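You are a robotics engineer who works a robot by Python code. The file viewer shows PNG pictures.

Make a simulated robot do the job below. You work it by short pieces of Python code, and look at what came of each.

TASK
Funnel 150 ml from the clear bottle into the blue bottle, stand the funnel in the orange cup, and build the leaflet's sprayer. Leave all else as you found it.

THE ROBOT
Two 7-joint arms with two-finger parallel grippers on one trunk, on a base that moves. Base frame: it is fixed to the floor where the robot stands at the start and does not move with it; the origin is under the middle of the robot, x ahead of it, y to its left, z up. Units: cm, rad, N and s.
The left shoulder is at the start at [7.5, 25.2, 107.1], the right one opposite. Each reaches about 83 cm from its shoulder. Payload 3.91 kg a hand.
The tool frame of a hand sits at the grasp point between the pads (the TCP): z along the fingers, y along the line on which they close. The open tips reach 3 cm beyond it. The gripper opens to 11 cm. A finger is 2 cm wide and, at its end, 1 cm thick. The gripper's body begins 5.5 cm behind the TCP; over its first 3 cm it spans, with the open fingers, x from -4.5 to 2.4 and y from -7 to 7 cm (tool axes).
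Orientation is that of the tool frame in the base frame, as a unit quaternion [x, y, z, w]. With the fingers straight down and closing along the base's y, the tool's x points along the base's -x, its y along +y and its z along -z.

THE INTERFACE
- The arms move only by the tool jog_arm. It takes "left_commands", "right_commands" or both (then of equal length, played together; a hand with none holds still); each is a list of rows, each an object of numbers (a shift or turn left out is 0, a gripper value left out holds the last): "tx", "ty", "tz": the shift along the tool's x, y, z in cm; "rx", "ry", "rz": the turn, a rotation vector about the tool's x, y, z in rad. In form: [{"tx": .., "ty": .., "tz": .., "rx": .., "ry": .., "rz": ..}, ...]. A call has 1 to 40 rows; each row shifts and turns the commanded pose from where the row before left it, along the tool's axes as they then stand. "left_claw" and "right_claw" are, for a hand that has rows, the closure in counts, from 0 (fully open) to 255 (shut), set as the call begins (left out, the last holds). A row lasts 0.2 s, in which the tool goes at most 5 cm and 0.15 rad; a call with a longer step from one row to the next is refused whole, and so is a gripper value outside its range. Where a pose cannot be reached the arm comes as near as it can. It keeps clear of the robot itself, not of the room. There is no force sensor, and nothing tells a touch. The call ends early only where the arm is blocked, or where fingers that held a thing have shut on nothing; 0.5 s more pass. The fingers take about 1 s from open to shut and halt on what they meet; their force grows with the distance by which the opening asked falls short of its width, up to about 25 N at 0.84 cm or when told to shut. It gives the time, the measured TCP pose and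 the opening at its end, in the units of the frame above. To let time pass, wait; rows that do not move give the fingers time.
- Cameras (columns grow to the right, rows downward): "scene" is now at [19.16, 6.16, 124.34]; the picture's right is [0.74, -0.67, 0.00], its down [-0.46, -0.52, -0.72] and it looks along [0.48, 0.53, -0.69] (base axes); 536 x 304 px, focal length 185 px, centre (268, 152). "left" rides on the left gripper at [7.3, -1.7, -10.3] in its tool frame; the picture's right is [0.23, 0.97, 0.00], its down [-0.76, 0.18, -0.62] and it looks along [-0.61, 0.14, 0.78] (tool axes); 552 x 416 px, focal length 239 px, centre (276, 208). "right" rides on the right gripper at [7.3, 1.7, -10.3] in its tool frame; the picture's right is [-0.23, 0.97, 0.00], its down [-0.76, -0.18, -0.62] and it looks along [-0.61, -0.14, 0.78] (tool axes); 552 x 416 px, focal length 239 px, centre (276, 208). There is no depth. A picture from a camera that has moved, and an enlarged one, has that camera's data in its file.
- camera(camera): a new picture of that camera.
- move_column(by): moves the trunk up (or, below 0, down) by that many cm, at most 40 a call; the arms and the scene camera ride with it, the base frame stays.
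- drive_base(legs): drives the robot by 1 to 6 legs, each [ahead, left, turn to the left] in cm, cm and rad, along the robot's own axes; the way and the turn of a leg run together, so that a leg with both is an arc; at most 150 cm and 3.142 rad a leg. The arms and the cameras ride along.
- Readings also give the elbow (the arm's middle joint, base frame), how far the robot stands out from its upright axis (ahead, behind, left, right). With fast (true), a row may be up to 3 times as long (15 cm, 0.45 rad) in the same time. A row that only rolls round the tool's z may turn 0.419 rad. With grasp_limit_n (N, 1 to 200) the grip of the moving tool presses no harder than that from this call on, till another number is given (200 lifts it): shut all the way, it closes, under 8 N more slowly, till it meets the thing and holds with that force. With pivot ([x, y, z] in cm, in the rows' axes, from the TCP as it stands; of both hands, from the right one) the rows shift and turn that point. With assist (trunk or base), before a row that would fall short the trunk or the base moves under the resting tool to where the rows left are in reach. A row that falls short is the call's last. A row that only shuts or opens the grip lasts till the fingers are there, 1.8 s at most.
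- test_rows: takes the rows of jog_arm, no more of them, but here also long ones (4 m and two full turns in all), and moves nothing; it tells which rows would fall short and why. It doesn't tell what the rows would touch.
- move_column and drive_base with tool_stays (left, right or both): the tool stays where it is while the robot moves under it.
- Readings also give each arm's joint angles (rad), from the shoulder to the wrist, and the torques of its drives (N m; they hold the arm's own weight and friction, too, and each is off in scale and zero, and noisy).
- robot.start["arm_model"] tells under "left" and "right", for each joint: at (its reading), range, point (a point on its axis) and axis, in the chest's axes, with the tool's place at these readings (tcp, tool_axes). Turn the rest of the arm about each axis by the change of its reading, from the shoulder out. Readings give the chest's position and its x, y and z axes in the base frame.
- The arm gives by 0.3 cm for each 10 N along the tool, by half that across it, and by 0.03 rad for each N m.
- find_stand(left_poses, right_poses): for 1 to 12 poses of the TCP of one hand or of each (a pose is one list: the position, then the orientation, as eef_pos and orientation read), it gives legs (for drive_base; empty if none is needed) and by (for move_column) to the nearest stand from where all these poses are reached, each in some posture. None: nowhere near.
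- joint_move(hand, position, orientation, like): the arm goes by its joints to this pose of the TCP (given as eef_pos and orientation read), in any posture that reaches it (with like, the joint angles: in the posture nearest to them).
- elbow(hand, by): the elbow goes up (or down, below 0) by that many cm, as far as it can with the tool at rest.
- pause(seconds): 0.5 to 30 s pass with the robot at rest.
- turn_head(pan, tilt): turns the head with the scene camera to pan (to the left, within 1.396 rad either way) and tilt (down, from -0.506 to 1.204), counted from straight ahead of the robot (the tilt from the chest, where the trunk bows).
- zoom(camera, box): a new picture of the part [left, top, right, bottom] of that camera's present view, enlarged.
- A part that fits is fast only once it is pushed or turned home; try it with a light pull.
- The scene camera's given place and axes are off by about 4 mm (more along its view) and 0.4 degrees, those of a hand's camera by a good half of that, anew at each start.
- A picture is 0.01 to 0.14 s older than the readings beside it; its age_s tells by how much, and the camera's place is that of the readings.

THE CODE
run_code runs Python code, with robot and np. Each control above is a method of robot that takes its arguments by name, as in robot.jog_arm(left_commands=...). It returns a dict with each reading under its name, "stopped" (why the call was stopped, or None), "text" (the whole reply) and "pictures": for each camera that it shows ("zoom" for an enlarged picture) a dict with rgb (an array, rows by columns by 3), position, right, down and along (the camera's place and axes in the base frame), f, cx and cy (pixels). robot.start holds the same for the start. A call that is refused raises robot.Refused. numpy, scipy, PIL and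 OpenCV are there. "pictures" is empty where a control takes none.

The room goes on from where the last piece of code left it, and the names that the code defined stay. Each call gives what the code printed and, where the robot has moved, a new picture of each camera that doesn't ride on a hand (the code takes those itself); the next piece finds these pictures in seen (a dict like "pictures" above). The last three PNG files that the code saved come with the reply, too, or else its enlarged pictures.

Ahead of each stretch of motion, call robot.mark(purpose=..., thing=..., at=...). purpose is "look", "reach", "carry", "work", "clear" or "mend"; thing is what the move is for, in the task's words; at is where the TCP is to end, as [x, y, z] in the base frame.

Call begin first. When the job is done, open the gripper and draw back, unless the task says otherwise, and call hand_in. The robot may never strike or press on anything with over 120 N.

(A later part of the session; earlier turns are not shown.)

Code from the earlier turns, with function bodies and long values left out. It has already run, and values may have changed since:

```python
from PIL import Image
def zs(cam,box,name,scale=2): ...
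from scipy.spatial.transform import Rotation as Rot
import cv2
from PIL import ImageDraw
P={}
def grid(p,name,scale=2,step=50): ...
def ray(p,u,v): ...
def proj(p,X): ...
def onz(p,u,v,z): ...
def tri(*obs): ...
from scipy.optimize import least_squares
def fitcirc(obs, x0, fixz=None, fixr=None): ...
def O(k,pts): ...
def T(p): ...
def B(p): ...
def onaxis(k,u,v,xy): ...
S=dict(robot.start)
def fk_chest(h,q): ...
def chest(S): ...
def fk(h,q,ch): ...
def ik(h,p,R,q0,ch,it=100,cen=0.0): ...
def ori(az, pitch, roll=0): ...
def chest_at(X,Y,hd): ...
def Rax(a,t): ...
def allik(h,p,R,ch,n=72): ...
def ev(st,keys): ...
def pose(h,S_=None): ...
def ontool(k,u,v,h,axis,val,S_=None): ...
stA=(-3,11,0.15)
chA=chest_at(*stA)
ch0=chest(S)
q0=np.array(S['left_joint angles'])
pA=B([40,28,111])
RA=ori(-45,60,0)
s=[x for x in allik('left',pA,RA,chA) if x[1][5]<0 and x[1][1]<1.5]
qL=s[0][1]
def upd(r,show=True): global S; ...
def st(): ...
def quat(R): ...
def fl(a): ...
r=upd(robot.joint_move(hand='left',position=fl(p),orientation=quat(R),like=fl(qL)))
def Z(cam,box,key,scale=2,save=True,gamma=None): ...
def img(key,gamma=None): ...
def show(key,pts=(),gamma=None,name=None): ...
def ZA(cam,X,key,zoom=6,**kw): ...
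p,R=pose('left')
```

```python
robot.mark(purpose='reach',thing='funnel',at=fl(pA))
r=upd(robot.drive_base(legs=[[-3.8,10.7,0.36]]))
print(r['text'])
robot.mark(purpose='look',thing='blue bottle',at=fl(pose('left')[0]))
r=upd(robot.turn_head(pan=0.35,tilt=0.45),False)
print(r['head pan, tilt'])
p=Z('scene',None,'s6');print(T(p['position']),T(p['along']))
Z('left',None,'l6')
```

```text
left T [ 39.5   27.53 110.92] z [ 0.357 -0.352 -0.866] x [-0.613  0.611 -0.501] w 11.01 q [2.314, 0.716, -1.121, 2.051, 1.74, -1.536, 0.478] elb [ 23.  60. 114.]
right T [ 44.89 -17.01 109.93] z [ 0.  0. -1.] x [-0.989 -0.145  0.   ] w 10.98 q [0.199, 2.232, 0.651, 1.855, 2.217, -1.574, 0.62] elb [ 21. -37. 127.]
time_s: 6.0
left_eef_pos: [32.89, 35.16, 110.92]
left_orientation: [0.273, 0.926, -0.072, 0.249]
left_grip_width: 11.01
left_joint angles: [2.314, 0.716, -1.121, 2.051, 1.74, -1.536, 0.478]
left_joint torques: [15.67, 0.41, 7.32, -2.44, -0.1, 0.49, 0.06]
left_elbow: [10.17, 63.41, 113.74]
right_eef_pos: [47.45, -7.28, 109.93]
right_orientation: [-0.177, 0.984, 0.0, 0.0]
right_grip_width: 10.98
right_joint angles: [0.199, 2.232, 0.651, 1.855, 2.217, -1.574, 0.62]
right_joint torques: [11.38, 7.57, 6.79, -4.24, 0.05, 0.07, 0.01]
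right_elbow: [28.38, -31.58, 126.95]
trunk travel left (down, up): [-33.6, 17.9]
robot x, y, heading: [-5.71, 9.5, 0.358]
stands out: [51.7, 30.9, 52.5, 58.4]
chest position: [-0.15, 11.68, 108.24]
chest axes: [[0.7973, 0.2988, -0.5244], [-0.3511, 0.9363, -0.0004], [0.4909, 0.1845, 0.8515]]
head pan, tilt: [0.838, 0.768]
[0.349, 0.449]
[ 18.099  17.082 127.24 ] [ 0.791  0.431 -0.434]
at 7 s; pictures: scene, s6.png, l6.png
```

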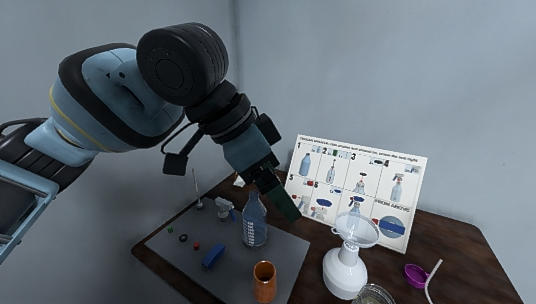

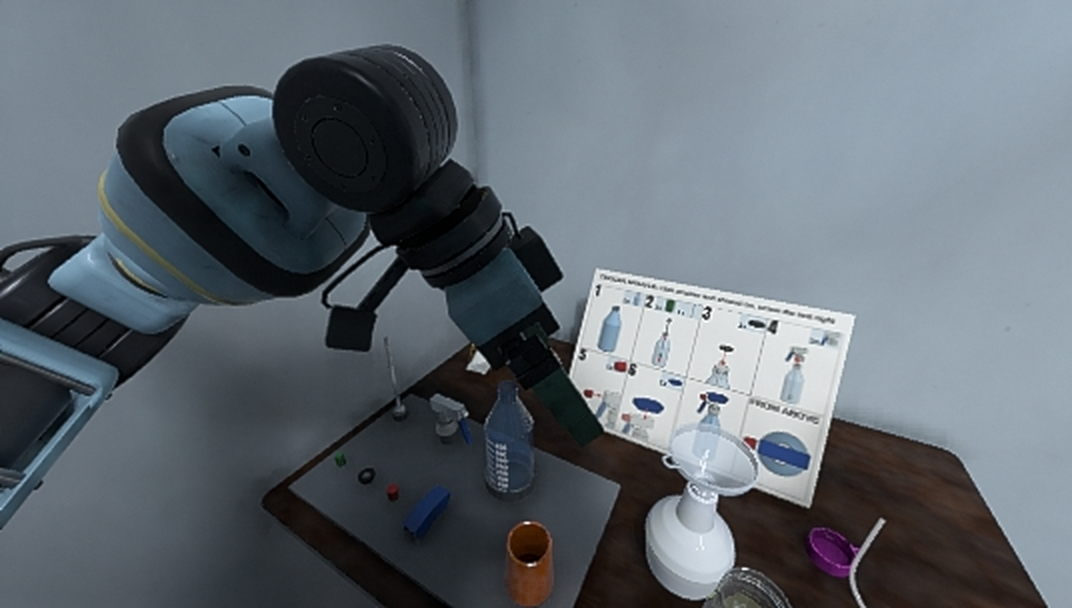

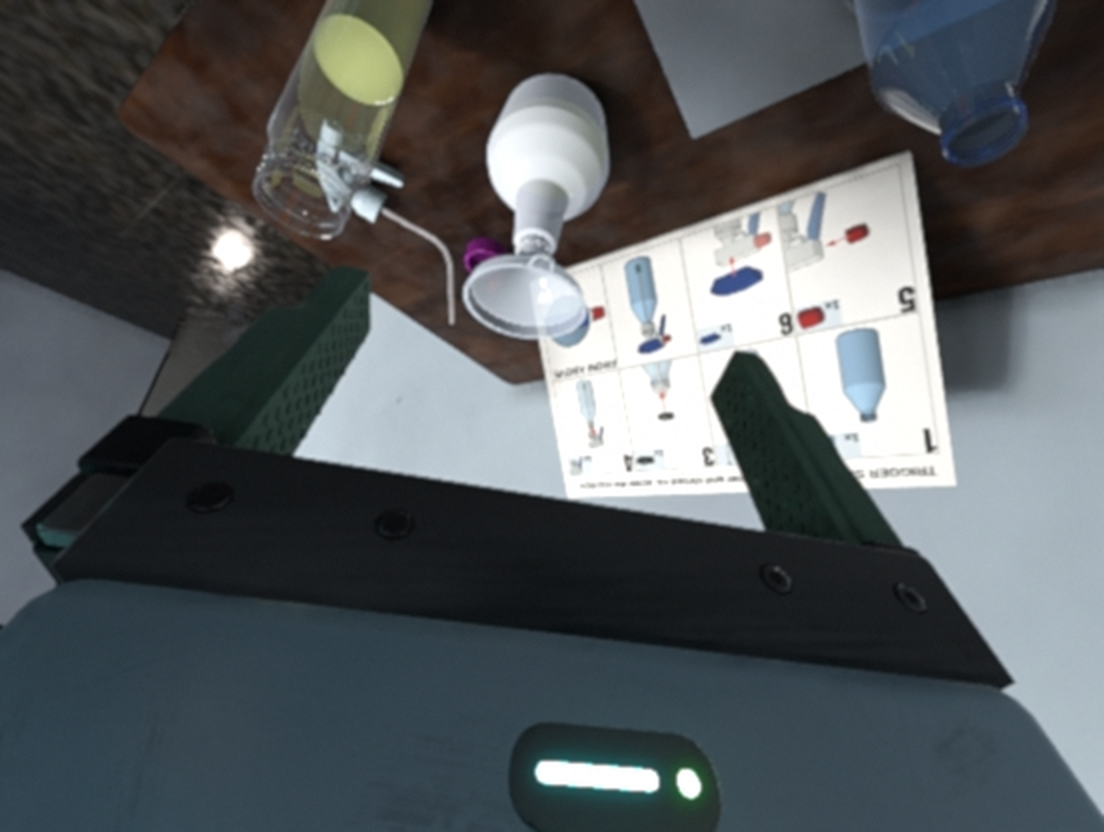

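```python
ZA('left',B([53.4,14,93]),'l7',5)
ZA('left',B([52.7,40.4,93]),'l8',5)
ZA('left',B([38.1,10.2,92]),'l9',3)
```

```text
at 7 s; pictures: l7.png, l8.png, l9.png
```

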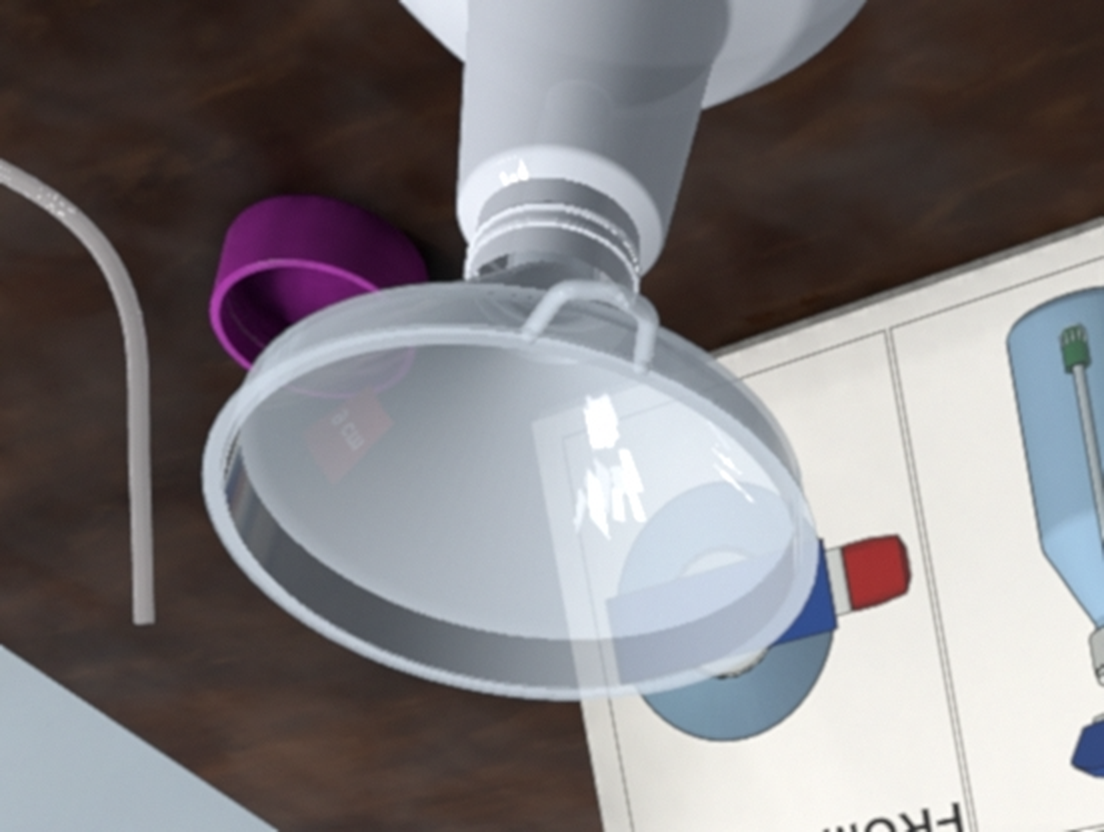

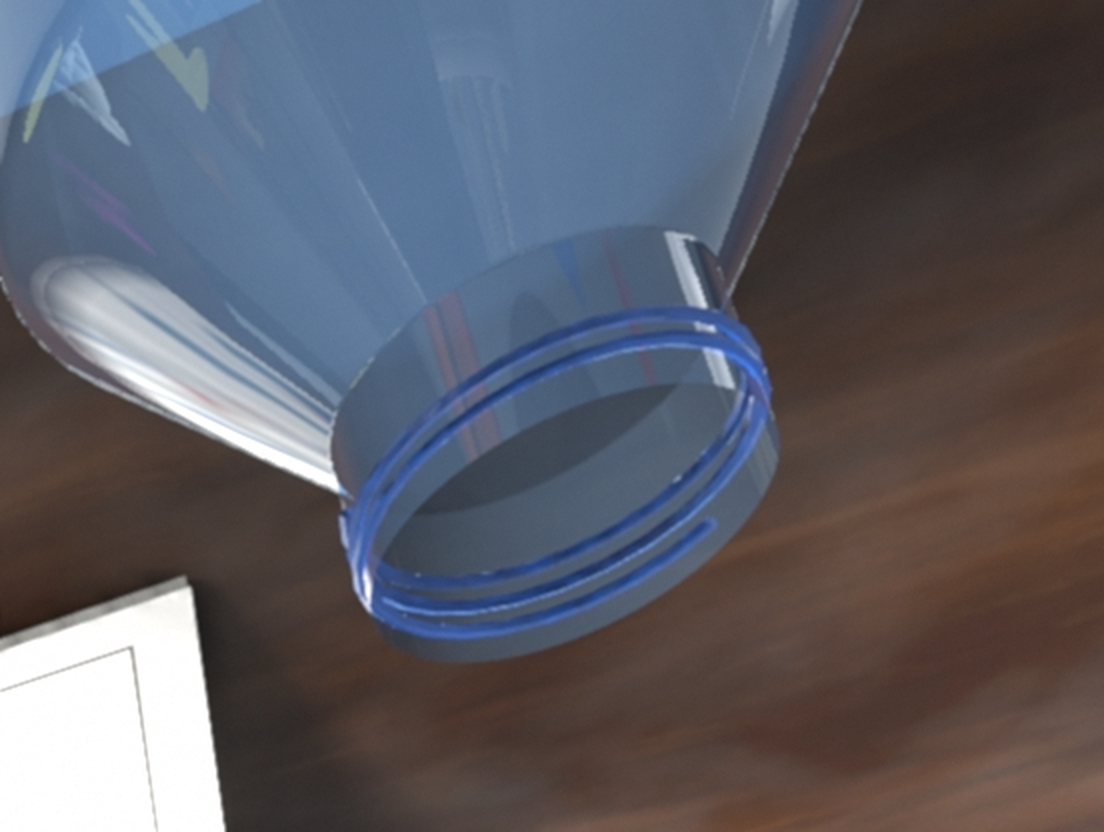

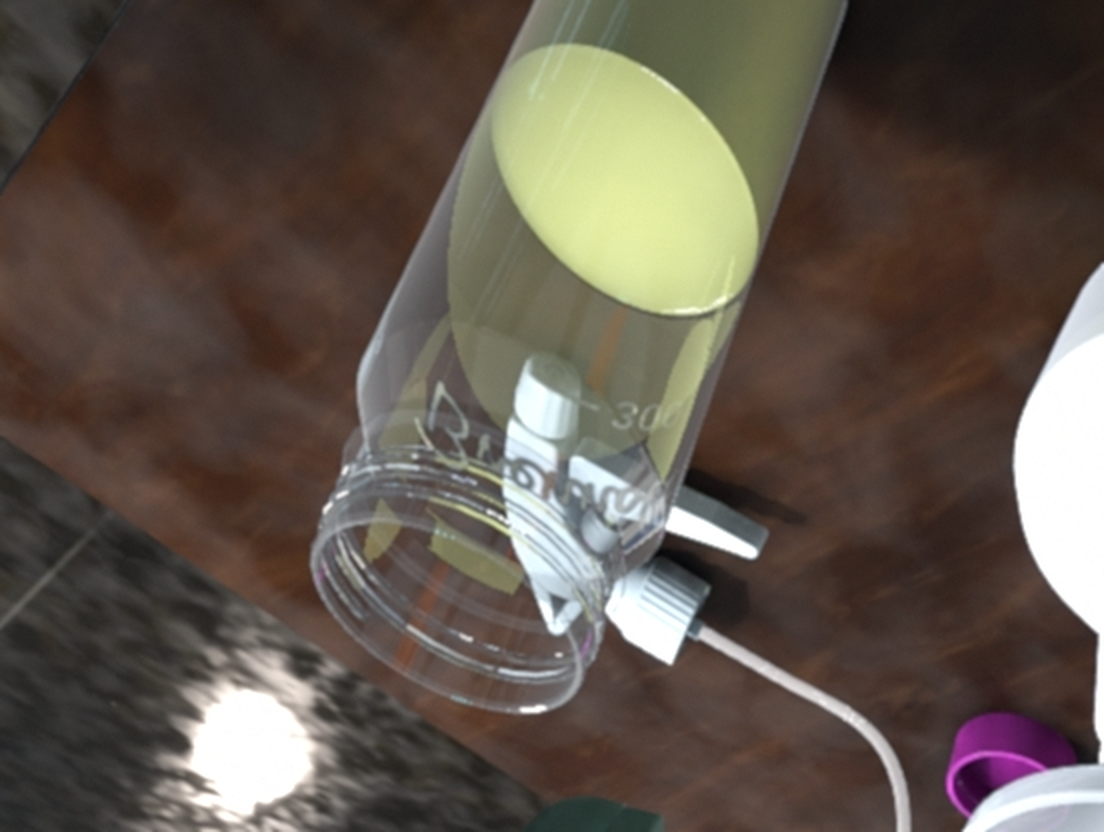

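```python
ZA('scene',B([53.4,14,93]),'s7',5)
ZA('scene',B([52.7,42,88]),'s8',4)
ZA('scene',B([47,60,80]),'s9',3)
```

```text
at 7 s; pictures: s7.png, s8.png, s9.png
```

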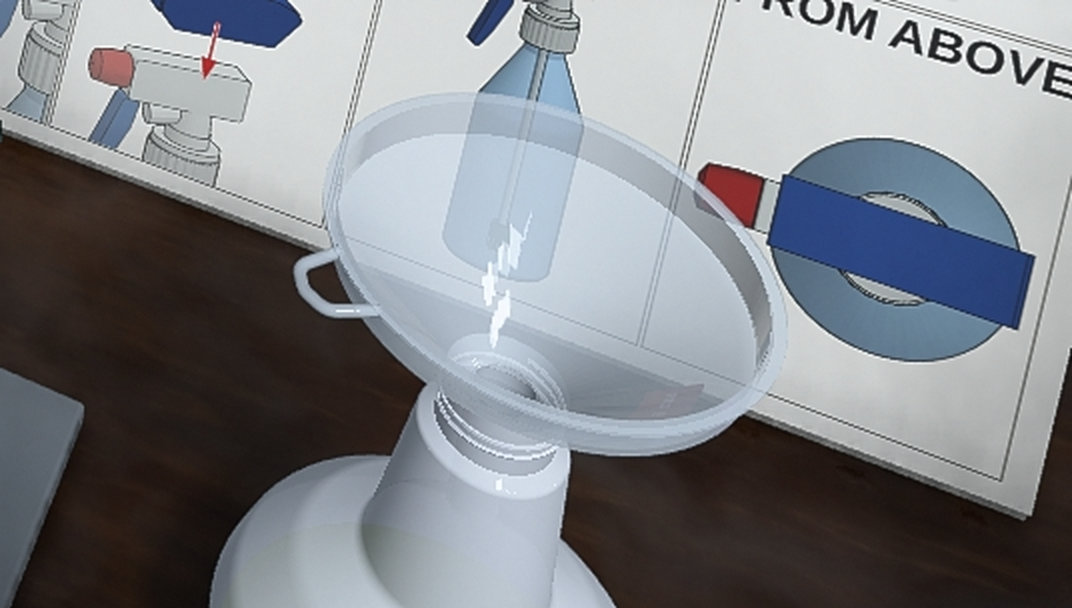

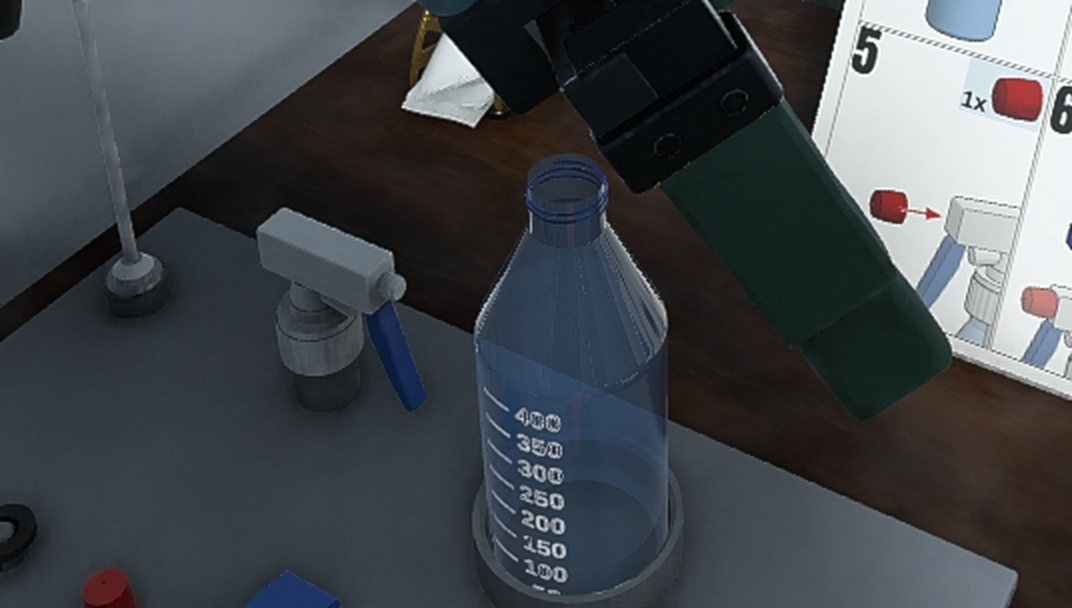

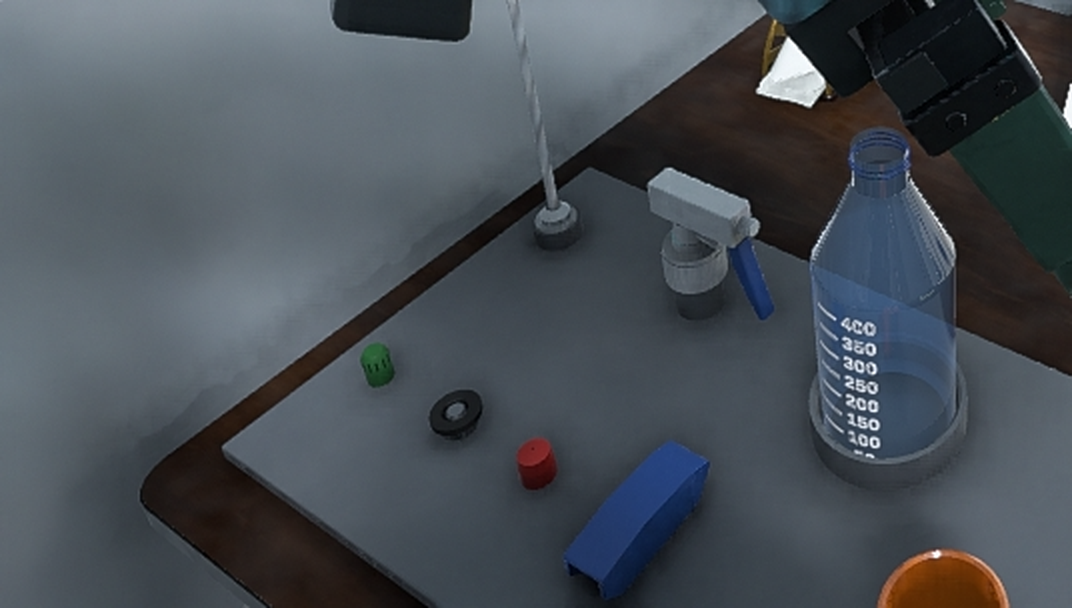

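```python
CAL={c:np.zeros(6) for c in ('scene','left','right')}
VIEW={}
def vid(p): return (p['cam'],)+tuple(np.round(p['position'],2))+tuple(np.round(p['along'],3))
def campose(p,cal=None,view=None):
    cal=CAL if cal is None else cal; view=VIEW if view is None else view
    Rc=np.stack([p['right'],p['down'],p['along']],1)
    if 'cam' not in p: return np.array(p['position'],float),Rc
    c=cal[p['cam']]+view.get(vid(p),0)
    return p['position']+Rc@c[:3],Rc@cv2.Rodrigues(c[3:])[0]
def ray(p,u,v,cp=None):
    if isinstance(p,str): p=P[p]
    s=p.get('s',1); o,Rc=cp or campose(p)
    d=Rc@np.array([(u/s-p['cx'])/p['f'],(v/s-p['cy'])/p['f'],1])
    return o,d/np.linalg.norm(d)
def proj(p,X):
    if isinstance(p,str): p=P[p]
    s=p.get('s',1); o,Rc=campose(p)
    d=(np.array(X,float)-o)@Rc
    return np.stack([(p['cx']+p['f']*d[...,0]/d[...,2])*s,(p['cy']+p['f']*d[...,1]/d[...,2])*s],-1)
PT={
'nozzle':[('s1',466,382),('l1',454,264),('s9',533,448),('s8',103,582)],
'gpeg':[('s1',374,330),('l1',661,256),('s9',456,410)],
'strainer':[('s1',267,247),('l1',893,269),('s9',374,352)],
'matFL':[('s1',614,40),('l1',882,720),('s9',589,168),('s8',181,208),('s5',395,278)],
'matFR':[('s4',844,230),('s7',83,405),('l6',693,138),('s2',387,277),('s8',1018,571)],
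'matNL':[('s1',71,349),('s9',222,447),('l0',738,198)],
'tubebase':[('s1',541,82),('l1',824,637),('s8',132,259)],
'hd1':[('s1',642,38),('l1',541,743),('s8',257,229)],
'hd2':[('s1',677,20),('l1',539,785),('s8',286,207)],
'hd3':[('s1',752,96),('l1',336,743),('s8',364,279)],
'hd4':[('s1',788,74),('l1',338,784),('s8',392,254)],
'sh1':[('s1',655,391),('l1',263,379),('s9',671,441)],
'sh2':[('s1',705,421),('l1',181,379),('s9',710,461)],
'sh3':[('s1',487,508),('l1',240,147),('s9',563,557)],
'leafBL':[('l8',133,648),('s5',878,369),('s8',815,297)][:2],
'leafBR':[('l5',816,121),('s2',1016,398),('s7',1030,513),('g2',350,595)],
'leafMid':[('l7',889,329),('s7',640,345),('s2',788,276)],
'tabtip':[('l7',596,290),('s7',303,284),('s2',407,145)],
}
CI={
'funnel':(O('s2',[(437,125),(570,46),(732,160),(600,240),(470,72),(680,82),(700,215),(490,207)])+O('s7',[(323,205),(470,92),(788,328),(630,434),(370,114),(660,150),(740,411),(440,364)])+O('l7',[(202,470),(560,701),(817,560),(440,326),(300,617),(760,652),(270,360),(700,399)]),[49.3,24.7,94.4,4.7]),
'bluetop':(O('l8',[(470,662),(600,630),(700,568),(778,455),(395,643),(600,398),(700,385),(470,462),(750,518)])+O('s8',[(567,153),(530,172),(605,180)])+O('s5',[(603,209),(572,232),(638,232)]),[43.2,50.5,93.8,1.3]),
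'cleartop':(O('s3',[(448,118),(530,50),(632,135),(545,205),(470,72),(600,75),(610,185),(475,178)])+O('l9',[(310,560),(520,713),(585,670),(400,672),(340,618),(370,508)]),[35.2,18,96.5,2.3]),
'level':(O('s3',[(420,350),(508,272),(595,355),(508,439),(445,412),(570,415),(445,297),(570,296)])+O('l9',[(492,120),(565,44),(758,240),(690,314),(550,250),(690,100)]),[35.2,18,84.7,2.7]),
'cup':(O('s4',[(316,345),(405,274),(476,320),(398,396),(345,292),(450,372),(340,383)])+O('l2',[(243,355),(300,308),(380,470),(430,410),(290,435),(380,338)])+O('s9',[(938,549),(895,570),(990,574)]),[33.9,38,83.5,2.6]),
}
TP=[('f1',648,201,'left',[1,-5.5,3]),('f1',655,505,'left',[-1,-5.5,3]),('f2',430,141,'left',[1,5.5,3]),('f2',299,381,'left',[-1,5.5,3])]
RES={}
def bundle(verbose=True,sp=0.05,sr=0.0012):
    cams=list(CAL); keys=set([o[0] for v in PT.values() for o in v]+[o[0] for v in CI.values() for o in v[0]]+[t[0] for t in TP])
    views=sorted(set(vid(P[k]) for k in keys)); rep={vid(P[k]):P[k] for k in keys}; kv={k:vid(P[k]) for k in keys}
    pn=list(PT); cn=list(CI)
    x0=np.concatenate([CAL[c] for c in cams]+[VIEW.get(v,np.zeros(6)) for v in views]+[RES.get(n,tri(*PT[n])[0]) for n in pn]+[RES.get(n,CI[n][1]) for n in cn])
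    def dc(k,u,v):
        p=P[k];s=p['s'];d=np.array([(u/s-p['cx'])/p['f'],(v/s-p['cy'])/p['f'],1]);return d/np.linalg.norm(d)
    def sig(k): return max(2.0/(P[k]['f']*P[k]['s']),0.0007)
    po=[(views.index(kv[k]),i,dc(k,u,v),sig(k),n,k) for i,n in enumerate(pn) for k,u,v in PT[n]]
    co=[(views.index(kv[k]),i,dc(k,u,v),sig(k)*1.3,n,k) for i,n in enumerate(cn) for k,u,v in CI[n][0]]
    A=lambda l,j:np.array([a[j] for a in l])
    pv,pi,pd,ps=[A(po,j) for j in range(4)]; cv_,ci,cd,cs=[A(co,j) for j in range(4)]
    def unpack(x):
        cal={c:x[6*i:6*i+6] for i,c in enumerate(cams)};j=18
        view={v:x[j+6*i:j+6*i+6] for i,v in enumerate(views)};j+=6*len(views)
        pts=x[j:j+3*len(pn)].reshape(-1,3);j+=3*len(pn)
        return cal,view,pts,x[j:].reshape(-1,4)
    def res(x,full=False):
        cal,view,pts,cir=unpack(x)
        cp=[campose(rep[v],cal,view) for v in views]; Os=np.array([c[0] for c in cp]);Rs=np.array([c[1] for c in cp])
        e=np.einsum('nji,nj->ni',Rs[pv],pts[pi]-Os[pv]); e/=np.linalg.norm(e,axis=1)[:,None]
        r1=(e-pd)/ps[:,None]
        d=np.einsum('nij,nj->ni',Rs[cv_],cd);o=Os[cv_];c=cir[ci]
        t=(c[:,2]-o[:,2])/d[:,2];q=o+d*t[:,None];dd=q[:,:2]-c[:,:2];n=np.linalg.norm(dd,axis=1)
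        nn=np.c_[dd/n[:,None],0*n];tt=np.c_[-nn[:,1],nn[:,0],0*n];m=np.cross(d,tt);m/=np.linalg.norm(m,axis=1)[:,None]
        r2=(n-c[:,3])*np.abs((m*nn).sum(1))/t/cs
        r3=[]
        for k,u,v,h,X in TP:
            p,R=pose(h,P[k]['S']); o,Rc=campose(P[k],cal,{} if P[k]['cam']==h else view)
            e=Rc.T@(p+R@np.array(X,float)-o); L=np.linalg.norm(e); r3+=list((e/L-dc(k,u,v))*L/(0.05 if P[k]['cam']==h else 0.1))
        pr=[cal[c]/(np.array([.3,.3,.5,.006,.006,.006])*(1 if c=='scene' else .6)) for c in cams]+[view[v]/np.array([sp]*3+[sr]*3) for v in views]
        if full: return r1,r2,np.array(r3)
        return np.concatenate([r1.ravel(),r2,r3]+pr)
    s=least_squares(res,x0,loss='soft_l1',f_scale=2,x_scale='jac',max_nfev=30)
    cal,view,pts,cir=unpack(s.x); CAL.update(cal);VIEW.update(view)
    for n,p in zip(pn,pts):RES[n]=p
    for n,p in zip(cn,cir):RES[n]=p
    r1,r2,r3=res(s.x,True)
    print('cost',s.cost,'n',len(s.fun)-len(s.x))
    for c in cams: print(c,CAL[c][:3],np.degrees(CAL[c][3:]))
    if verbose:
        for v in views: print(v[:4],VIEW[v][:3],np.degrees(VIEW[v][3:]))
        for n in pn: print(n,T(RES[n]).round(2))
        for n in cn: print(n,T(RES[n][:3]).round(2),RES[n][3].round(2))
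    print('outl',[(a[4],a[5],round(float(np.linalg.norm(r)),1)) for a,r in zip(po,r1) if np.linalg.norm(r)>2]+[(a[4],a[5],round(float(r),1)) for a,r in zip(co,r2) if abs(r)>2],r3.round(1))
bundle()
```

```text
cost 342.8871712622116 n 198
scene [ 0.596 -0.107 -0.668] [-0.132 -0.285 -0.514]
left [0.188 0.041 0.39 ] [ 0.037 -0.315 -0.085]
right [-0.  0.  0.] [ 0.  0. -0.]
('left', np.float64(11.93), np.float64(58.81), np.float64(116.3)) [-0.003  0.037 -0.003] [-0.046 -0.01   0.002]
('left', np.float64(22.26), np.float64(39.82), np.float64(116.24)) [-0.003 -0.044 -0.021] [ 0.068 -0.023 -0.033]
('left', np.float64(36.82), np.float64(18.42), np.float64(116.34)) [0.    0.003 0.002] [-0.006 -0.001  0.003]
('scene', np.float64(14.14), np.float64(20.48), np.float64(127.24)) [ 0.005  0.008 -0.008] [ 0.023 -0.042  0.006]
('scene', np.float64(19.14), np.float64(6.16), np.float64(124.42)) [ 0.001  0.006 -0.002] [-0.013  0.005  0.006]
('scene', np.float64(19.16), np.float64(6.16), np.float64(124.34)) [ 0.005 -0.017  0.004] [-0.015  0.025 -0.029]
nozzle [41.15 54.1  77.58]
gpeg [41.13 60.08 76.82]
strainer [41.1  66.66 77.55]
matFL [60.2  70.32 75.36]
matFR [60.15 24.01 75.82]
matNL [34.15 70.03 75.5 ]
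tubebase [54.17 66.7  77.97]
hd1 [53.43 56.88 84.43]
hd2 [55.17 56.88 84.39]
hd3 [53.38 50.71 84.51]
hd4 [55.11 50.68 84.51]
sh1 [44.94 48.31 77.53]
sh2 [45.05 45.81 77.43]
sh3 [37.85 48.32 77.63]
leafBL [71.28 38.97 75.84]
leafBR [70.49 -2.13 75.89]
leafMid [71.38  8.64 75.86]
tabtip [49.51 17.84 95.1 ]
funnel [53.41 13.46 95.05] 4.69
bluetop [1497.89  525.75   92.8 ] 1522.47
cleartop [38.21  9.56 97.17] 2.33
level [38.25  9.5  84.91] 2.75
cup [41.28 30.   83.2 ] 2.61
outl [('leafBL', 's5', 2.0), ('tabtip', 's7', 2.2), ('bluetop', 'l8', -12.1), ('bluetop', 'l8', -19.4), ('bluetop', 'l8', -16.5), ('bluetop', 'l8', 34.9), ('bluetop', 'l8', 25.2), ('bluetop', 'l8', 36.5), ('bluetop', 'l8', -10.9), ('bluetop', 's8', -7.1), ('bluetop', 's5', -5.8), ('bluetop', 's5', 4.4)] [ 0.9 -0.3  0.2  0.4 -0.3  0.1 -0.3 -0.   0.1 -0.6  0.8  0.2]
at 7 s; pictures: none, as the robot has not moved
```

```python
RES['bluetop']=np.r_[tri(('l8',578,524),('s8',567,178),('s5',604,230))[0],1.25]
TP+=[('g2',600,551,'left',[0,-6.2,3]),('s8',906,395,'left',[0,-6.2,3]),('g1',651,571,'left',[0,-6.2,3])]
bundle()
```

```text
cost 34.82468014480919 n 207
scene [ 0.468 -0.235 -0.593] [-0.16  -0.293 -0.513]
left [0.17  0.042 0.348] [ 0.008 -0.238 -0.118]
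right [ 0. -0. -0.] [-0. -0. -0.]
('left', np.float64(11.93), np.float64(58.81), np.float64(116.3)) [-0.006  0.044 -0.003] [-0.056 -0.016  0.006]
('left', np.float64(22.26), np.float64(39.82), np.float64(116.24)) [ 0.009 -0.033 -0.038] [ 0.062 -0.008 -0.042]
('left', np.float64(36.82), np.float64(18.42), np.float64(116.34)) [ 0.002  0.001 -0.001] [-0.001  0.003  0.002]
('scene', np.float64(14.14), np.float64(20.48), np.float64(127.24)) [ 0.013  0.021 -0.009] [ 0.005 -0.027  0.012]
('scene', np.float64(19.14), np.float64(6.16), np.float64(124.42)) [-0.005 -0.001  0.004] [-0.007 -0.002  0.002]
('scene', np.float64(19.16), np.float64(6.16), np.float64(124.34)) [ 0.002 -0.027 -0.   ] [-0.004  0.017 -0.031]
nozzle [41.1  54.13 77.77]
gpeg [41.07 60.09 77.01]
strainer [41.04 66.64 77.74]
matFL [60.11 70.34 75.52]
matFR [60.01 24.12 76.04]
matNL [34.11 70.   75.71]
tubebase [54.08 66.71 78.14]
hd1 [53.35 56.91 84.58]
hd2 [55.08 56.91 84.55]
hd3 [53.3  50.76 84.66]
hd4 [55.02 50.73 84.66]
sh1 [44.88 48.36 77.71]
sh2 [44.99 45.87 77.61]
sh3 [37.81 48.36 77.82]
leafBL [71.11 39.04 76.01]
leafBR [70.25 -1.91 76.17]
leafMid [71.26  8.81 76.04]
tabtip [49.41 17.97 95.25]
funnel [53.31 13.61 95.19] 4.68
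bluetop [52.73 40.05 94.45] 1.38
cleartop [38.18  9.73 97.31] 2.32
level [38.21  9.66 85.11] 2.74
cup [41.25 30.11 83.35] 2.6
outl [('tabtip', 's7', 2.4), ('tabtip', 's2', 2.1)] [ 1.2 -0.4  0.3  0.6 -0.5  0.1 -0.6 -0.   0.2 -0.9  0.7  0.3 -0.3 -0.3
  0.2 -0.2 -0.5  0.2 -0.2 -0.1 -0.2]
at 7 s; pictures: none, as the robot has not moved
```

```python
from scipy.spatial.transform import Slerp
def traj(p0,R0,wps,v=16,w=0.65,win=0.5):
    ps=[np.array(p0,float)];Rs=[R0];ts=[0]
    for wp in wps:
        p=np.array(wp[0],float); R=wp[1] if wp[1] is not None else Rs[-1]
        vv=wp[2] if len(wp)>2 else v; ww=wp[3] if len(wp)>3 else w
        d=max(np.linalg.norm(p-ps[-1])/vv,Rot.from_matrix(Rs[-1].T@R).magnitude()/ww,1e-3)
        ps.append(p);Rs.append(R);ts.append(ts[-1]+d)
    n=max(1,int(np.ceil((ts[-1]+win)/0.2-1e-6))); Tt=n*0.2
    ts=np.array(ts)*(Tt-win)/ts[-1]; ps=np.array(ps); sl=Slerp(ts,Rot.from_matrix(Rs))
    out=[]
    for i in range(n+1):
        tt=np.clip(i*0.2-np.linspace(0,win,21),0,ts[-1])
        out.append((np.array([np.interp(tt,ts,ps[:,k]).mean() for k in range(3)]),sl(tt).mean().as_matrix()))
    return out
def torows(tr):
    rows=[]
    for (p,R),(p2,R2) in zip(tr[:-1],tr[1:]):
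        t=R.T@(p2-p); r=Rot.from_matrix(R.T@R2).as_rotvec()
        rows.append({k:round(float(x),5) for k,x in zip(('tx','ty','tz','rx','ry','rz'),np.r_[t,r])})
    return rows
def claw(wd): return int(round(min(255,max(0,255*(1-wd/11.0)))))
def go(h,wps,width=None,force=None,test=False,show=True,**kw):
    tr=traj(*pose(h),wps,**kw); rows=torows(tr)
    t=robot.test_rows(**{h+'_commands':rows[:40]})['text']
    if test or 'every row' not in t:
        print(len(rows),'rows:',t)
        if not test: raise RuntimeError('not in reach')
        return
    for i in range(0,len(rows),40):
        a={h+'_commands':rows[i:i+40]}
        if width is not None: a[h+'_claw']=claw(width)
        if force is not None: a['grasp_limit_n']=force
        r=upd(robot.jog_arm(**a),False)
        if r['stopped']: sh(h); raise RuntimeError('stopped')
    if show:
        p,R=pose(h); sh(h); print('   err',T(p-tr[-1][0]).round(2),T(Rot.from_matrix(R@tr[-1][1].T).as_rotvec()).round(4))
    return r
def sh(h):
    p,R=pose(h); print(h,'t',S['time_s'],'T',T(p).round(2),'z',T(R[:,2]),'x',T(R[:,0]),'w',S[h+'_grip_width'],'\n   q',S[h+'_joint angles'],'elb',T(S[h+'_elbow']).round(0),'tau',S[h+'_joint torques'])
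def grip(h,width,force=None):
    a={h+'_commands':[{'tx':0}],h+'_claw':claw(width)}
    if force is not None: a['grasp_limit_n']=force
    r=upd(robot.jog_arm(**a),False); sh(h); return r
robot.mark(purpose='look',thing='clear bottle',at=fl(pose('left')[0]))
upd(robot.turn_head(pan=0.25,tilt=0.8),False)
RF=ori(-45,60,0)
fc=B([53.3,13.62,94.9])
robot.mark(purpose='reach',thing='funnel',at=fl(fc-1.0*RF[:,2]))
go('left',[(fc-6*RF[:,2],RF)])
Z('left',None,'l10');Z('scene',None,'s10')
ZA('left',fc,'l11',2.5)
```

```text
left t 10.9 T [ 51.3   15.77 100.15] z [ 0.357 -0.351 -0.866] x [-0.613  0.611 -0.5  ] w 11.01 
   q [2.15, 0.323, -1.339, 1.67, 1.41, -1.33, 0.424] elb [ 31.  49. 109.] tau [20.0, 1.19, 9.15, 0.21, -0.05, 0.44, 0.11]
   err [0.12 0.03 0.05] [ 0.001 -0.002  0.003]
at 11 s; pictures: scene, l10.png, s10.png, l11.png
```

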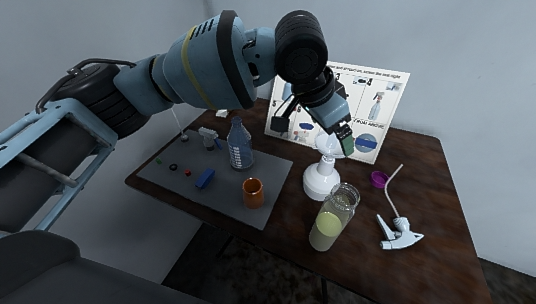

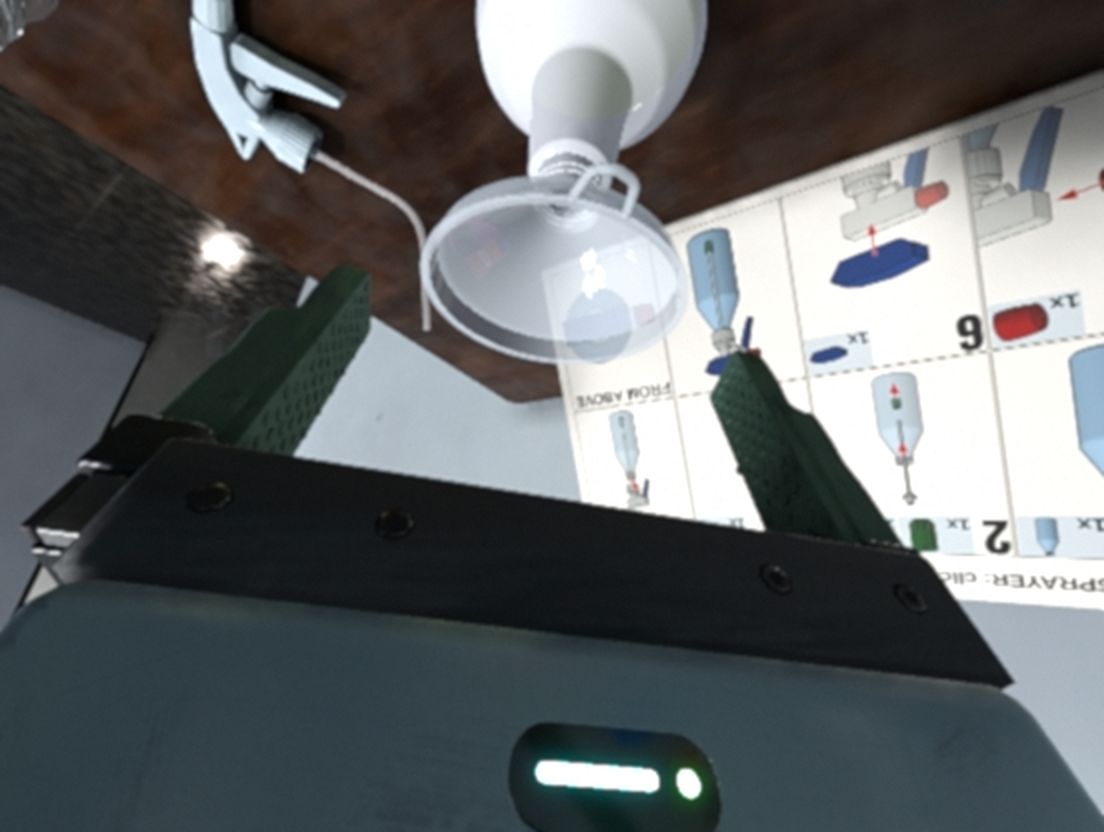

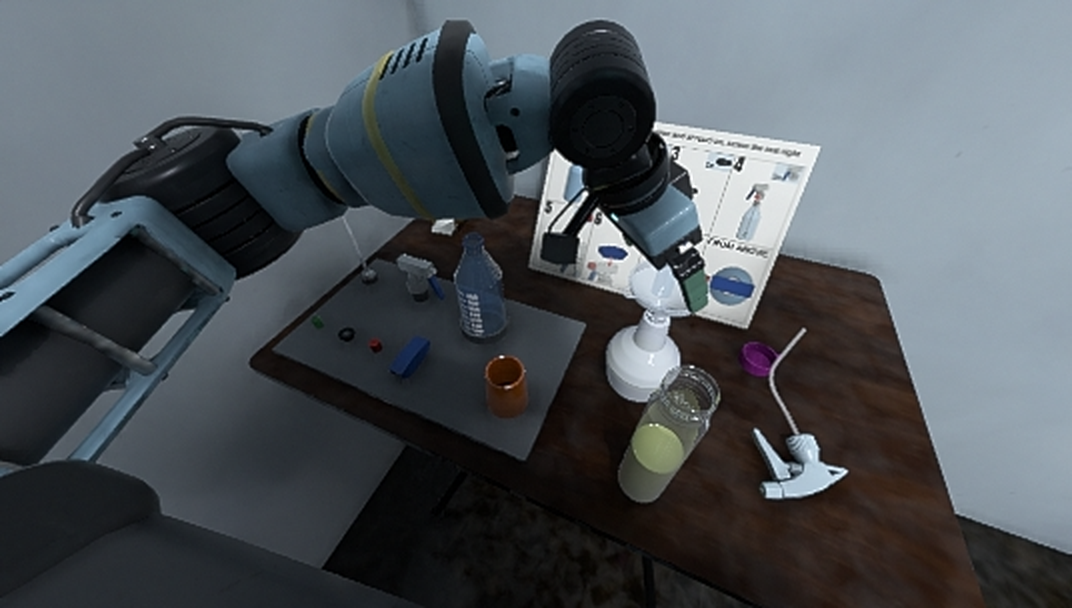

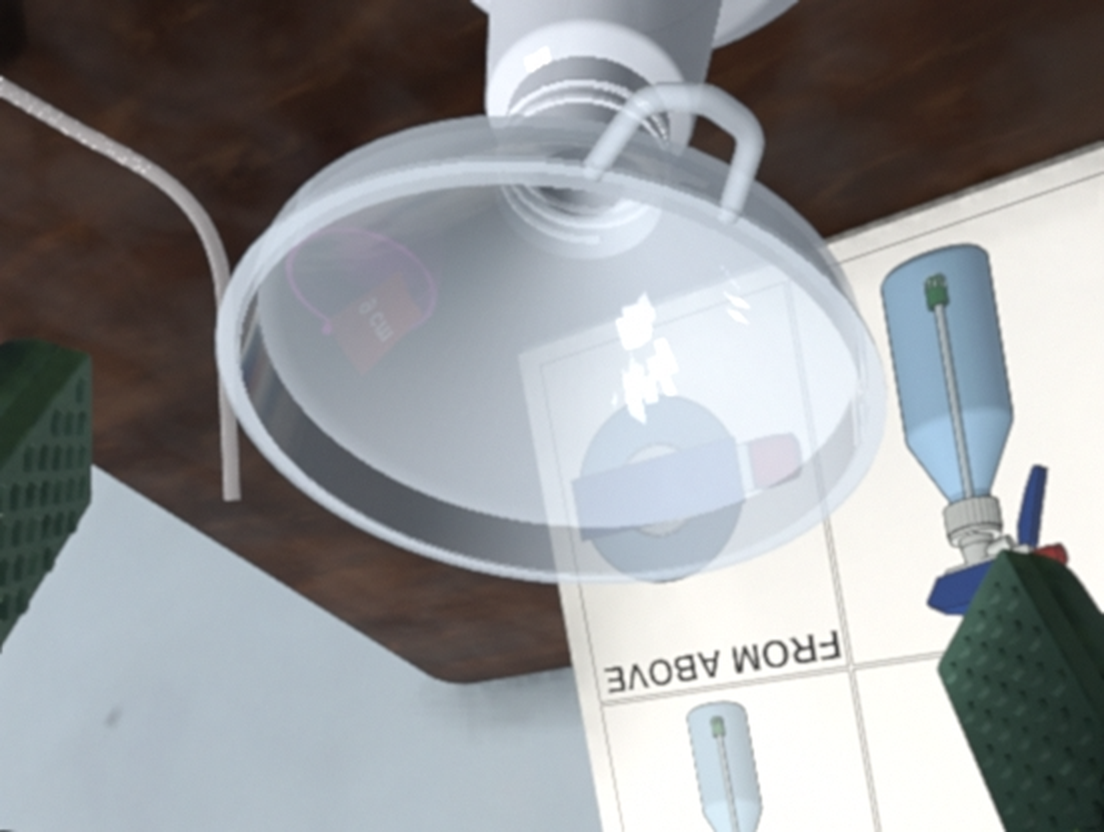

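```python
CI['funnel'][0].extend(O('l11',[(216,335),(590,583),(886,400),(520,160),(320,497),(800,534),(290,218),(780,236),(440,560)]))
PT['leafMid'].append(('l10',780,198)); PT['leafBR'].append(('l11',520,357))
PT['leafX']=[('l11',851,666),('g2',263,296),('s7',724,-19)][:2]
PT.pop('tabtip')
bundle()
p,R=pose('left'); print(R.T@(RES['funnel'][:3]-p))
ZA('scene',B([38.2,9.7,86]),'s11',3.5)
ZA('scene',B([47,47,78]),'s12',2.6)
ZA('scene',B([56,12,92]),'s13',5)
```

```text
cost 186.25404156241945 n 219
scene [ 0.57  -0.198 -0.552] [-0.124 -0.388 -0.487]
left [0.151 0.044 0.322] [ 0.01  -0.164 -0.104]
right [ 0. -0. -0.] [-0.  0.  0.]
('left', np.float64(11.93), np.float64(58.81), np.float64(116.3)) [-0.     0.048 -0.   ] [-0.06  -0.007  0.002]
('left', np.float64(22.26), np.float64(39.82), np.float64(116.24)) [ 0.011 -0.046 -0.022] [ 0.098  0.031 -0.037]
('left', np.float64(36.2), np.float64(30.72), np.float64(105.39)) [-0.008 -0.002 -0.029] [-0.014 -0.049 -0.005]
('left', np.float64(36.82), np.float64(18.42), np.float64(116.34)) [ 0.008  0.004 -0.002] [-0.003  0.012  0.009]
('scene', np.float64(14.14), np.float64(20.48), np.float64(127.24)) [0.004 0.018 0.005] [ 0.    -0.041  0.017]
('scene', np.float64(19.14), np.float64(6.16), np.float64(124.42)) [-0.003 -0.006  0.004] [-0.002  0.009 -0.002]
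('scene', np.float64(19.16), np.float64(6.16), np.float64(124.34)) [ 0.01  -0.018 -0.014] [-0.003  0.017 -0.031]
nozzle [41.11 54.17 77.75]
gpeg [41.08 60.14 77.  ]
strainer [41.04 66.7  77.74]
matFL [60.12 70.41 75.52]
matFR [60.14 24.2  75.88]
matNL [34.1  70.05 75.71]
tubebase [54.09 66.77 78.14]
hd1 [53.37 56.96 84.57]
hd2 [55.1  56.96 84.54]
hd3 [53.32 50.8  84.65]
hd4 [55.05 50.77 84.65]
sh1 [44.9  48.41 77.69]
sh2 [45.01 45.91 77.59]
sh3 [37.83 48.4  77.8 ]
leafBL [71.25 39.17 75.84]
leafBR [70.85 -1.95 75.6 ]
leafMid [71.39  8.89 75.88]
leafX [77.46  9.01 87.54]
funnel [53.39 13.62 95.11] 4.67
bluetop [52.81 40.14 94.34] 1.39
cleartop [38.22  9.7  97.24] 2.32
level [38.25  9.65 85.01] 2.74
cup [41.28 30.13 83.31] 2.6
outl [('leafMid', 'l10', 55.3), ('funnel', 'l7', 2.5)] [ 1.3 -0.3  0.4  0.7 -0.4  0.2 -0.8 -0.   0.3 -1.2  0.7  0.4 -0.4 -0.4
  0.4 -0.4 -0.4  0.2 -0.3 -0.1 -0.3]
[-0.079 -0.066  5.872]
at 11 s; pictures: s11.png, s12.png, s13.png
```

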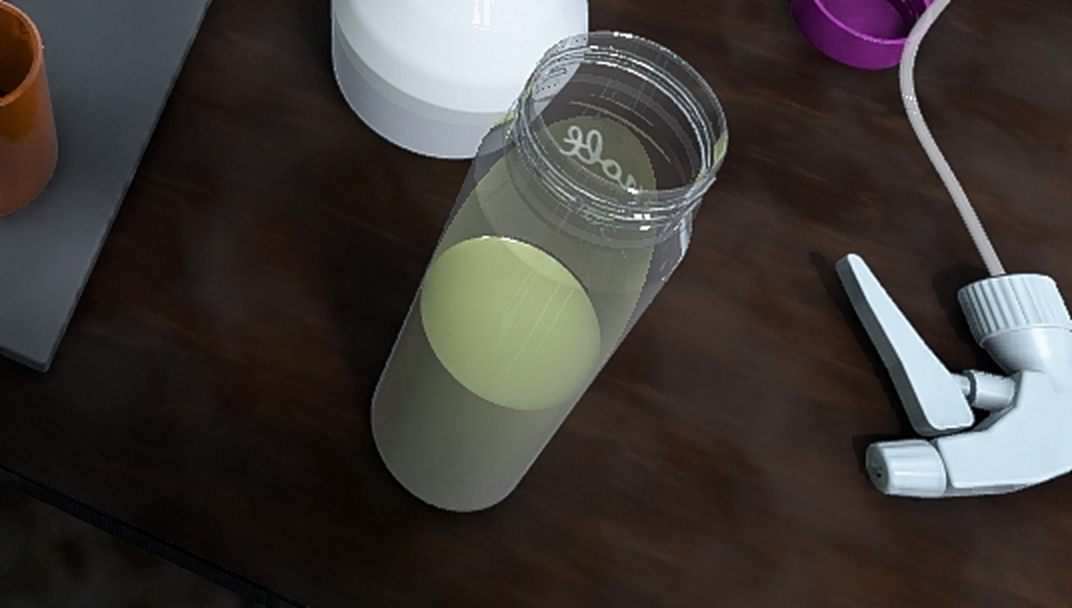

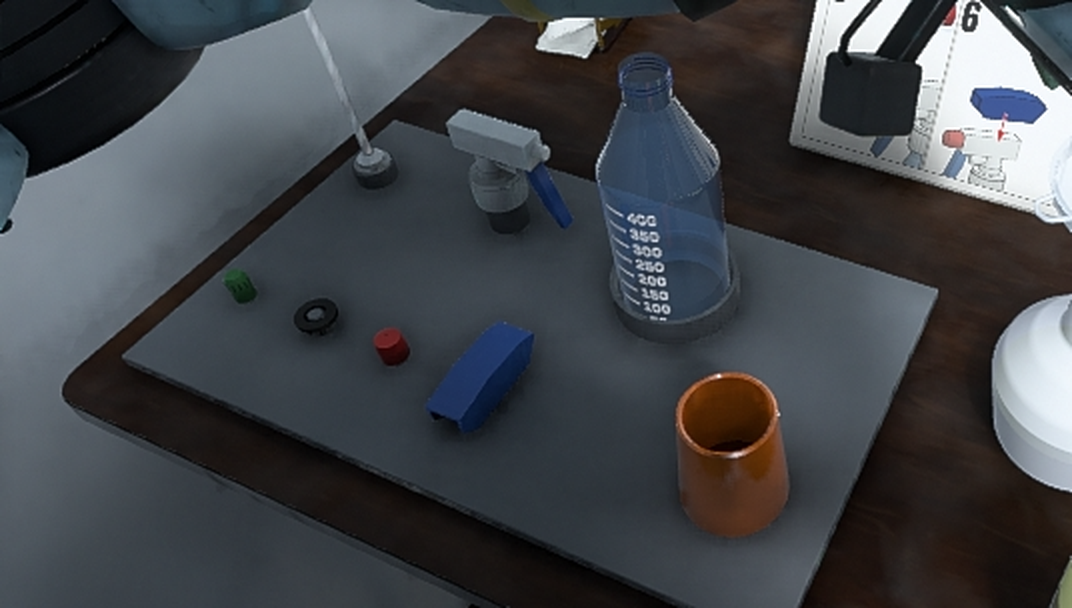

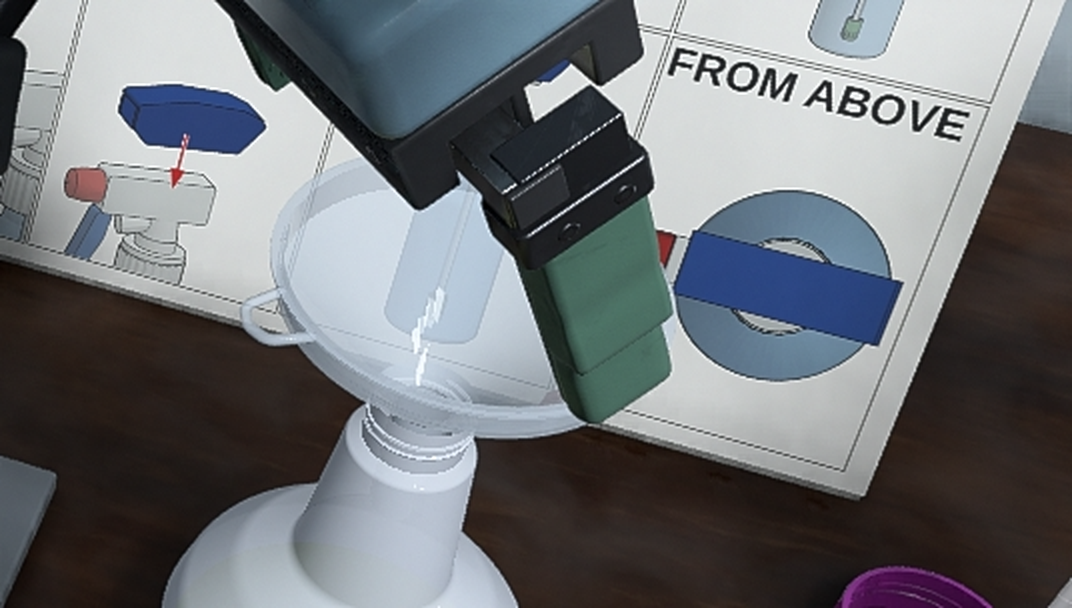

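```python
PT['leafMid']=PT['leafMid'][:3]+[('l11',789,282)]
PT['leafX'].append(('s13',673,34));PT['leafBR'].append(('s13',863,492))
PT['matFR'].append(('s12',938,290));PT['matFL'].append(('s12',395,120));PT['matNL'].append(('s12',123,355));PT['gpeg'].append(('s12',316,314))
PT['matNR']=[('s11',46,364),('l2',190,74)]
CI['cleartop'][0].extend(O('s11',[(522,100),(612,31),(728,138),(655,204),(555,47),(690,68),(560,175)]))
CI['level'][0].extend(O('s11',[(421,305),(488,236),(600,340),(530,410),(455,378),(570,273)]))
CI['cup'][0].extend(O('s12',[(676,415),(730,372),(780,413),(728,457)]))
bundle(False)
fc=RES['funnel'][:3]-[0,0,0.2]
robot.mark(purpose='reach',thing='funnel',at=fl(fc-1.0*RF[:,2]))
go('left',[(fc-1.0*RF[:,2],RF)],v=8)
grip('left',0,12)
if 8.6<S['left_grip_width']<9.6:
    p,R=pose('left')
    robot.mark(purpose='carry',thing='funnel',at=fl(B([52.5,40.4,100])))
    go('left',[(p+[0,0,12],RF)],v=10)
Z('left',None,'l12')
ZA('scene',B([53.4,13.6,100]),'s14',2.6)
```

```text
cost 43.59901550661468 n 257
scene [ 0.569 -0.233 -0.567] [-0.159 -0.381 -0.494]
left [0.156 0.045 0.309] [ 0.015 -0.179 -0.099]
right [-0.  0. -0.] [-0. -0.  0.]
outl [('funnel', 'l7', 2.6), ('cleartop', 's11', 3.6)] [ 1.4 -0.2  0.5  0.8 -0.4  0.2 -0.9  0.   0.4 -1.2  0.7  0.4 -0.6 -0.2
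  0.5 -0.5 -0.3  0.2 -0.3 -0.  -0.2]
left t 12.4 T [52.88 13.81 95.81] z [ 0.351 -0.356 -0.866] x [-0.607  0.618 -0.5  ] w 11.01 
   q [2.079, 0.265, -1.381, 1.595, 1.339, -1.265, 0.394] elb [ 32.  47. 107.] tau [19.85, 0.61, 8.93, 0.44, -0.13, 0.55, 0.07]
   err [-0.16 -0.16  0.05] [ 0.001 -0.001 -0.008]
left t 14.3 T [52.88 13.81 95.8 ] z [ 0.351 -0.356 -0.866] x [-0.607  0.618 -0.5  ] w 8.59 
   q [2.079, 0.265, -1.381, 1.595, 1.339, -1.265, 0.394] elb [ 32.  47. 107.] tau [19.83, 0.43, 8.96, 0.39, -0.07, 0.51, 0.06]
at 14 s; pictures: scene, l12.png, s14.png
```

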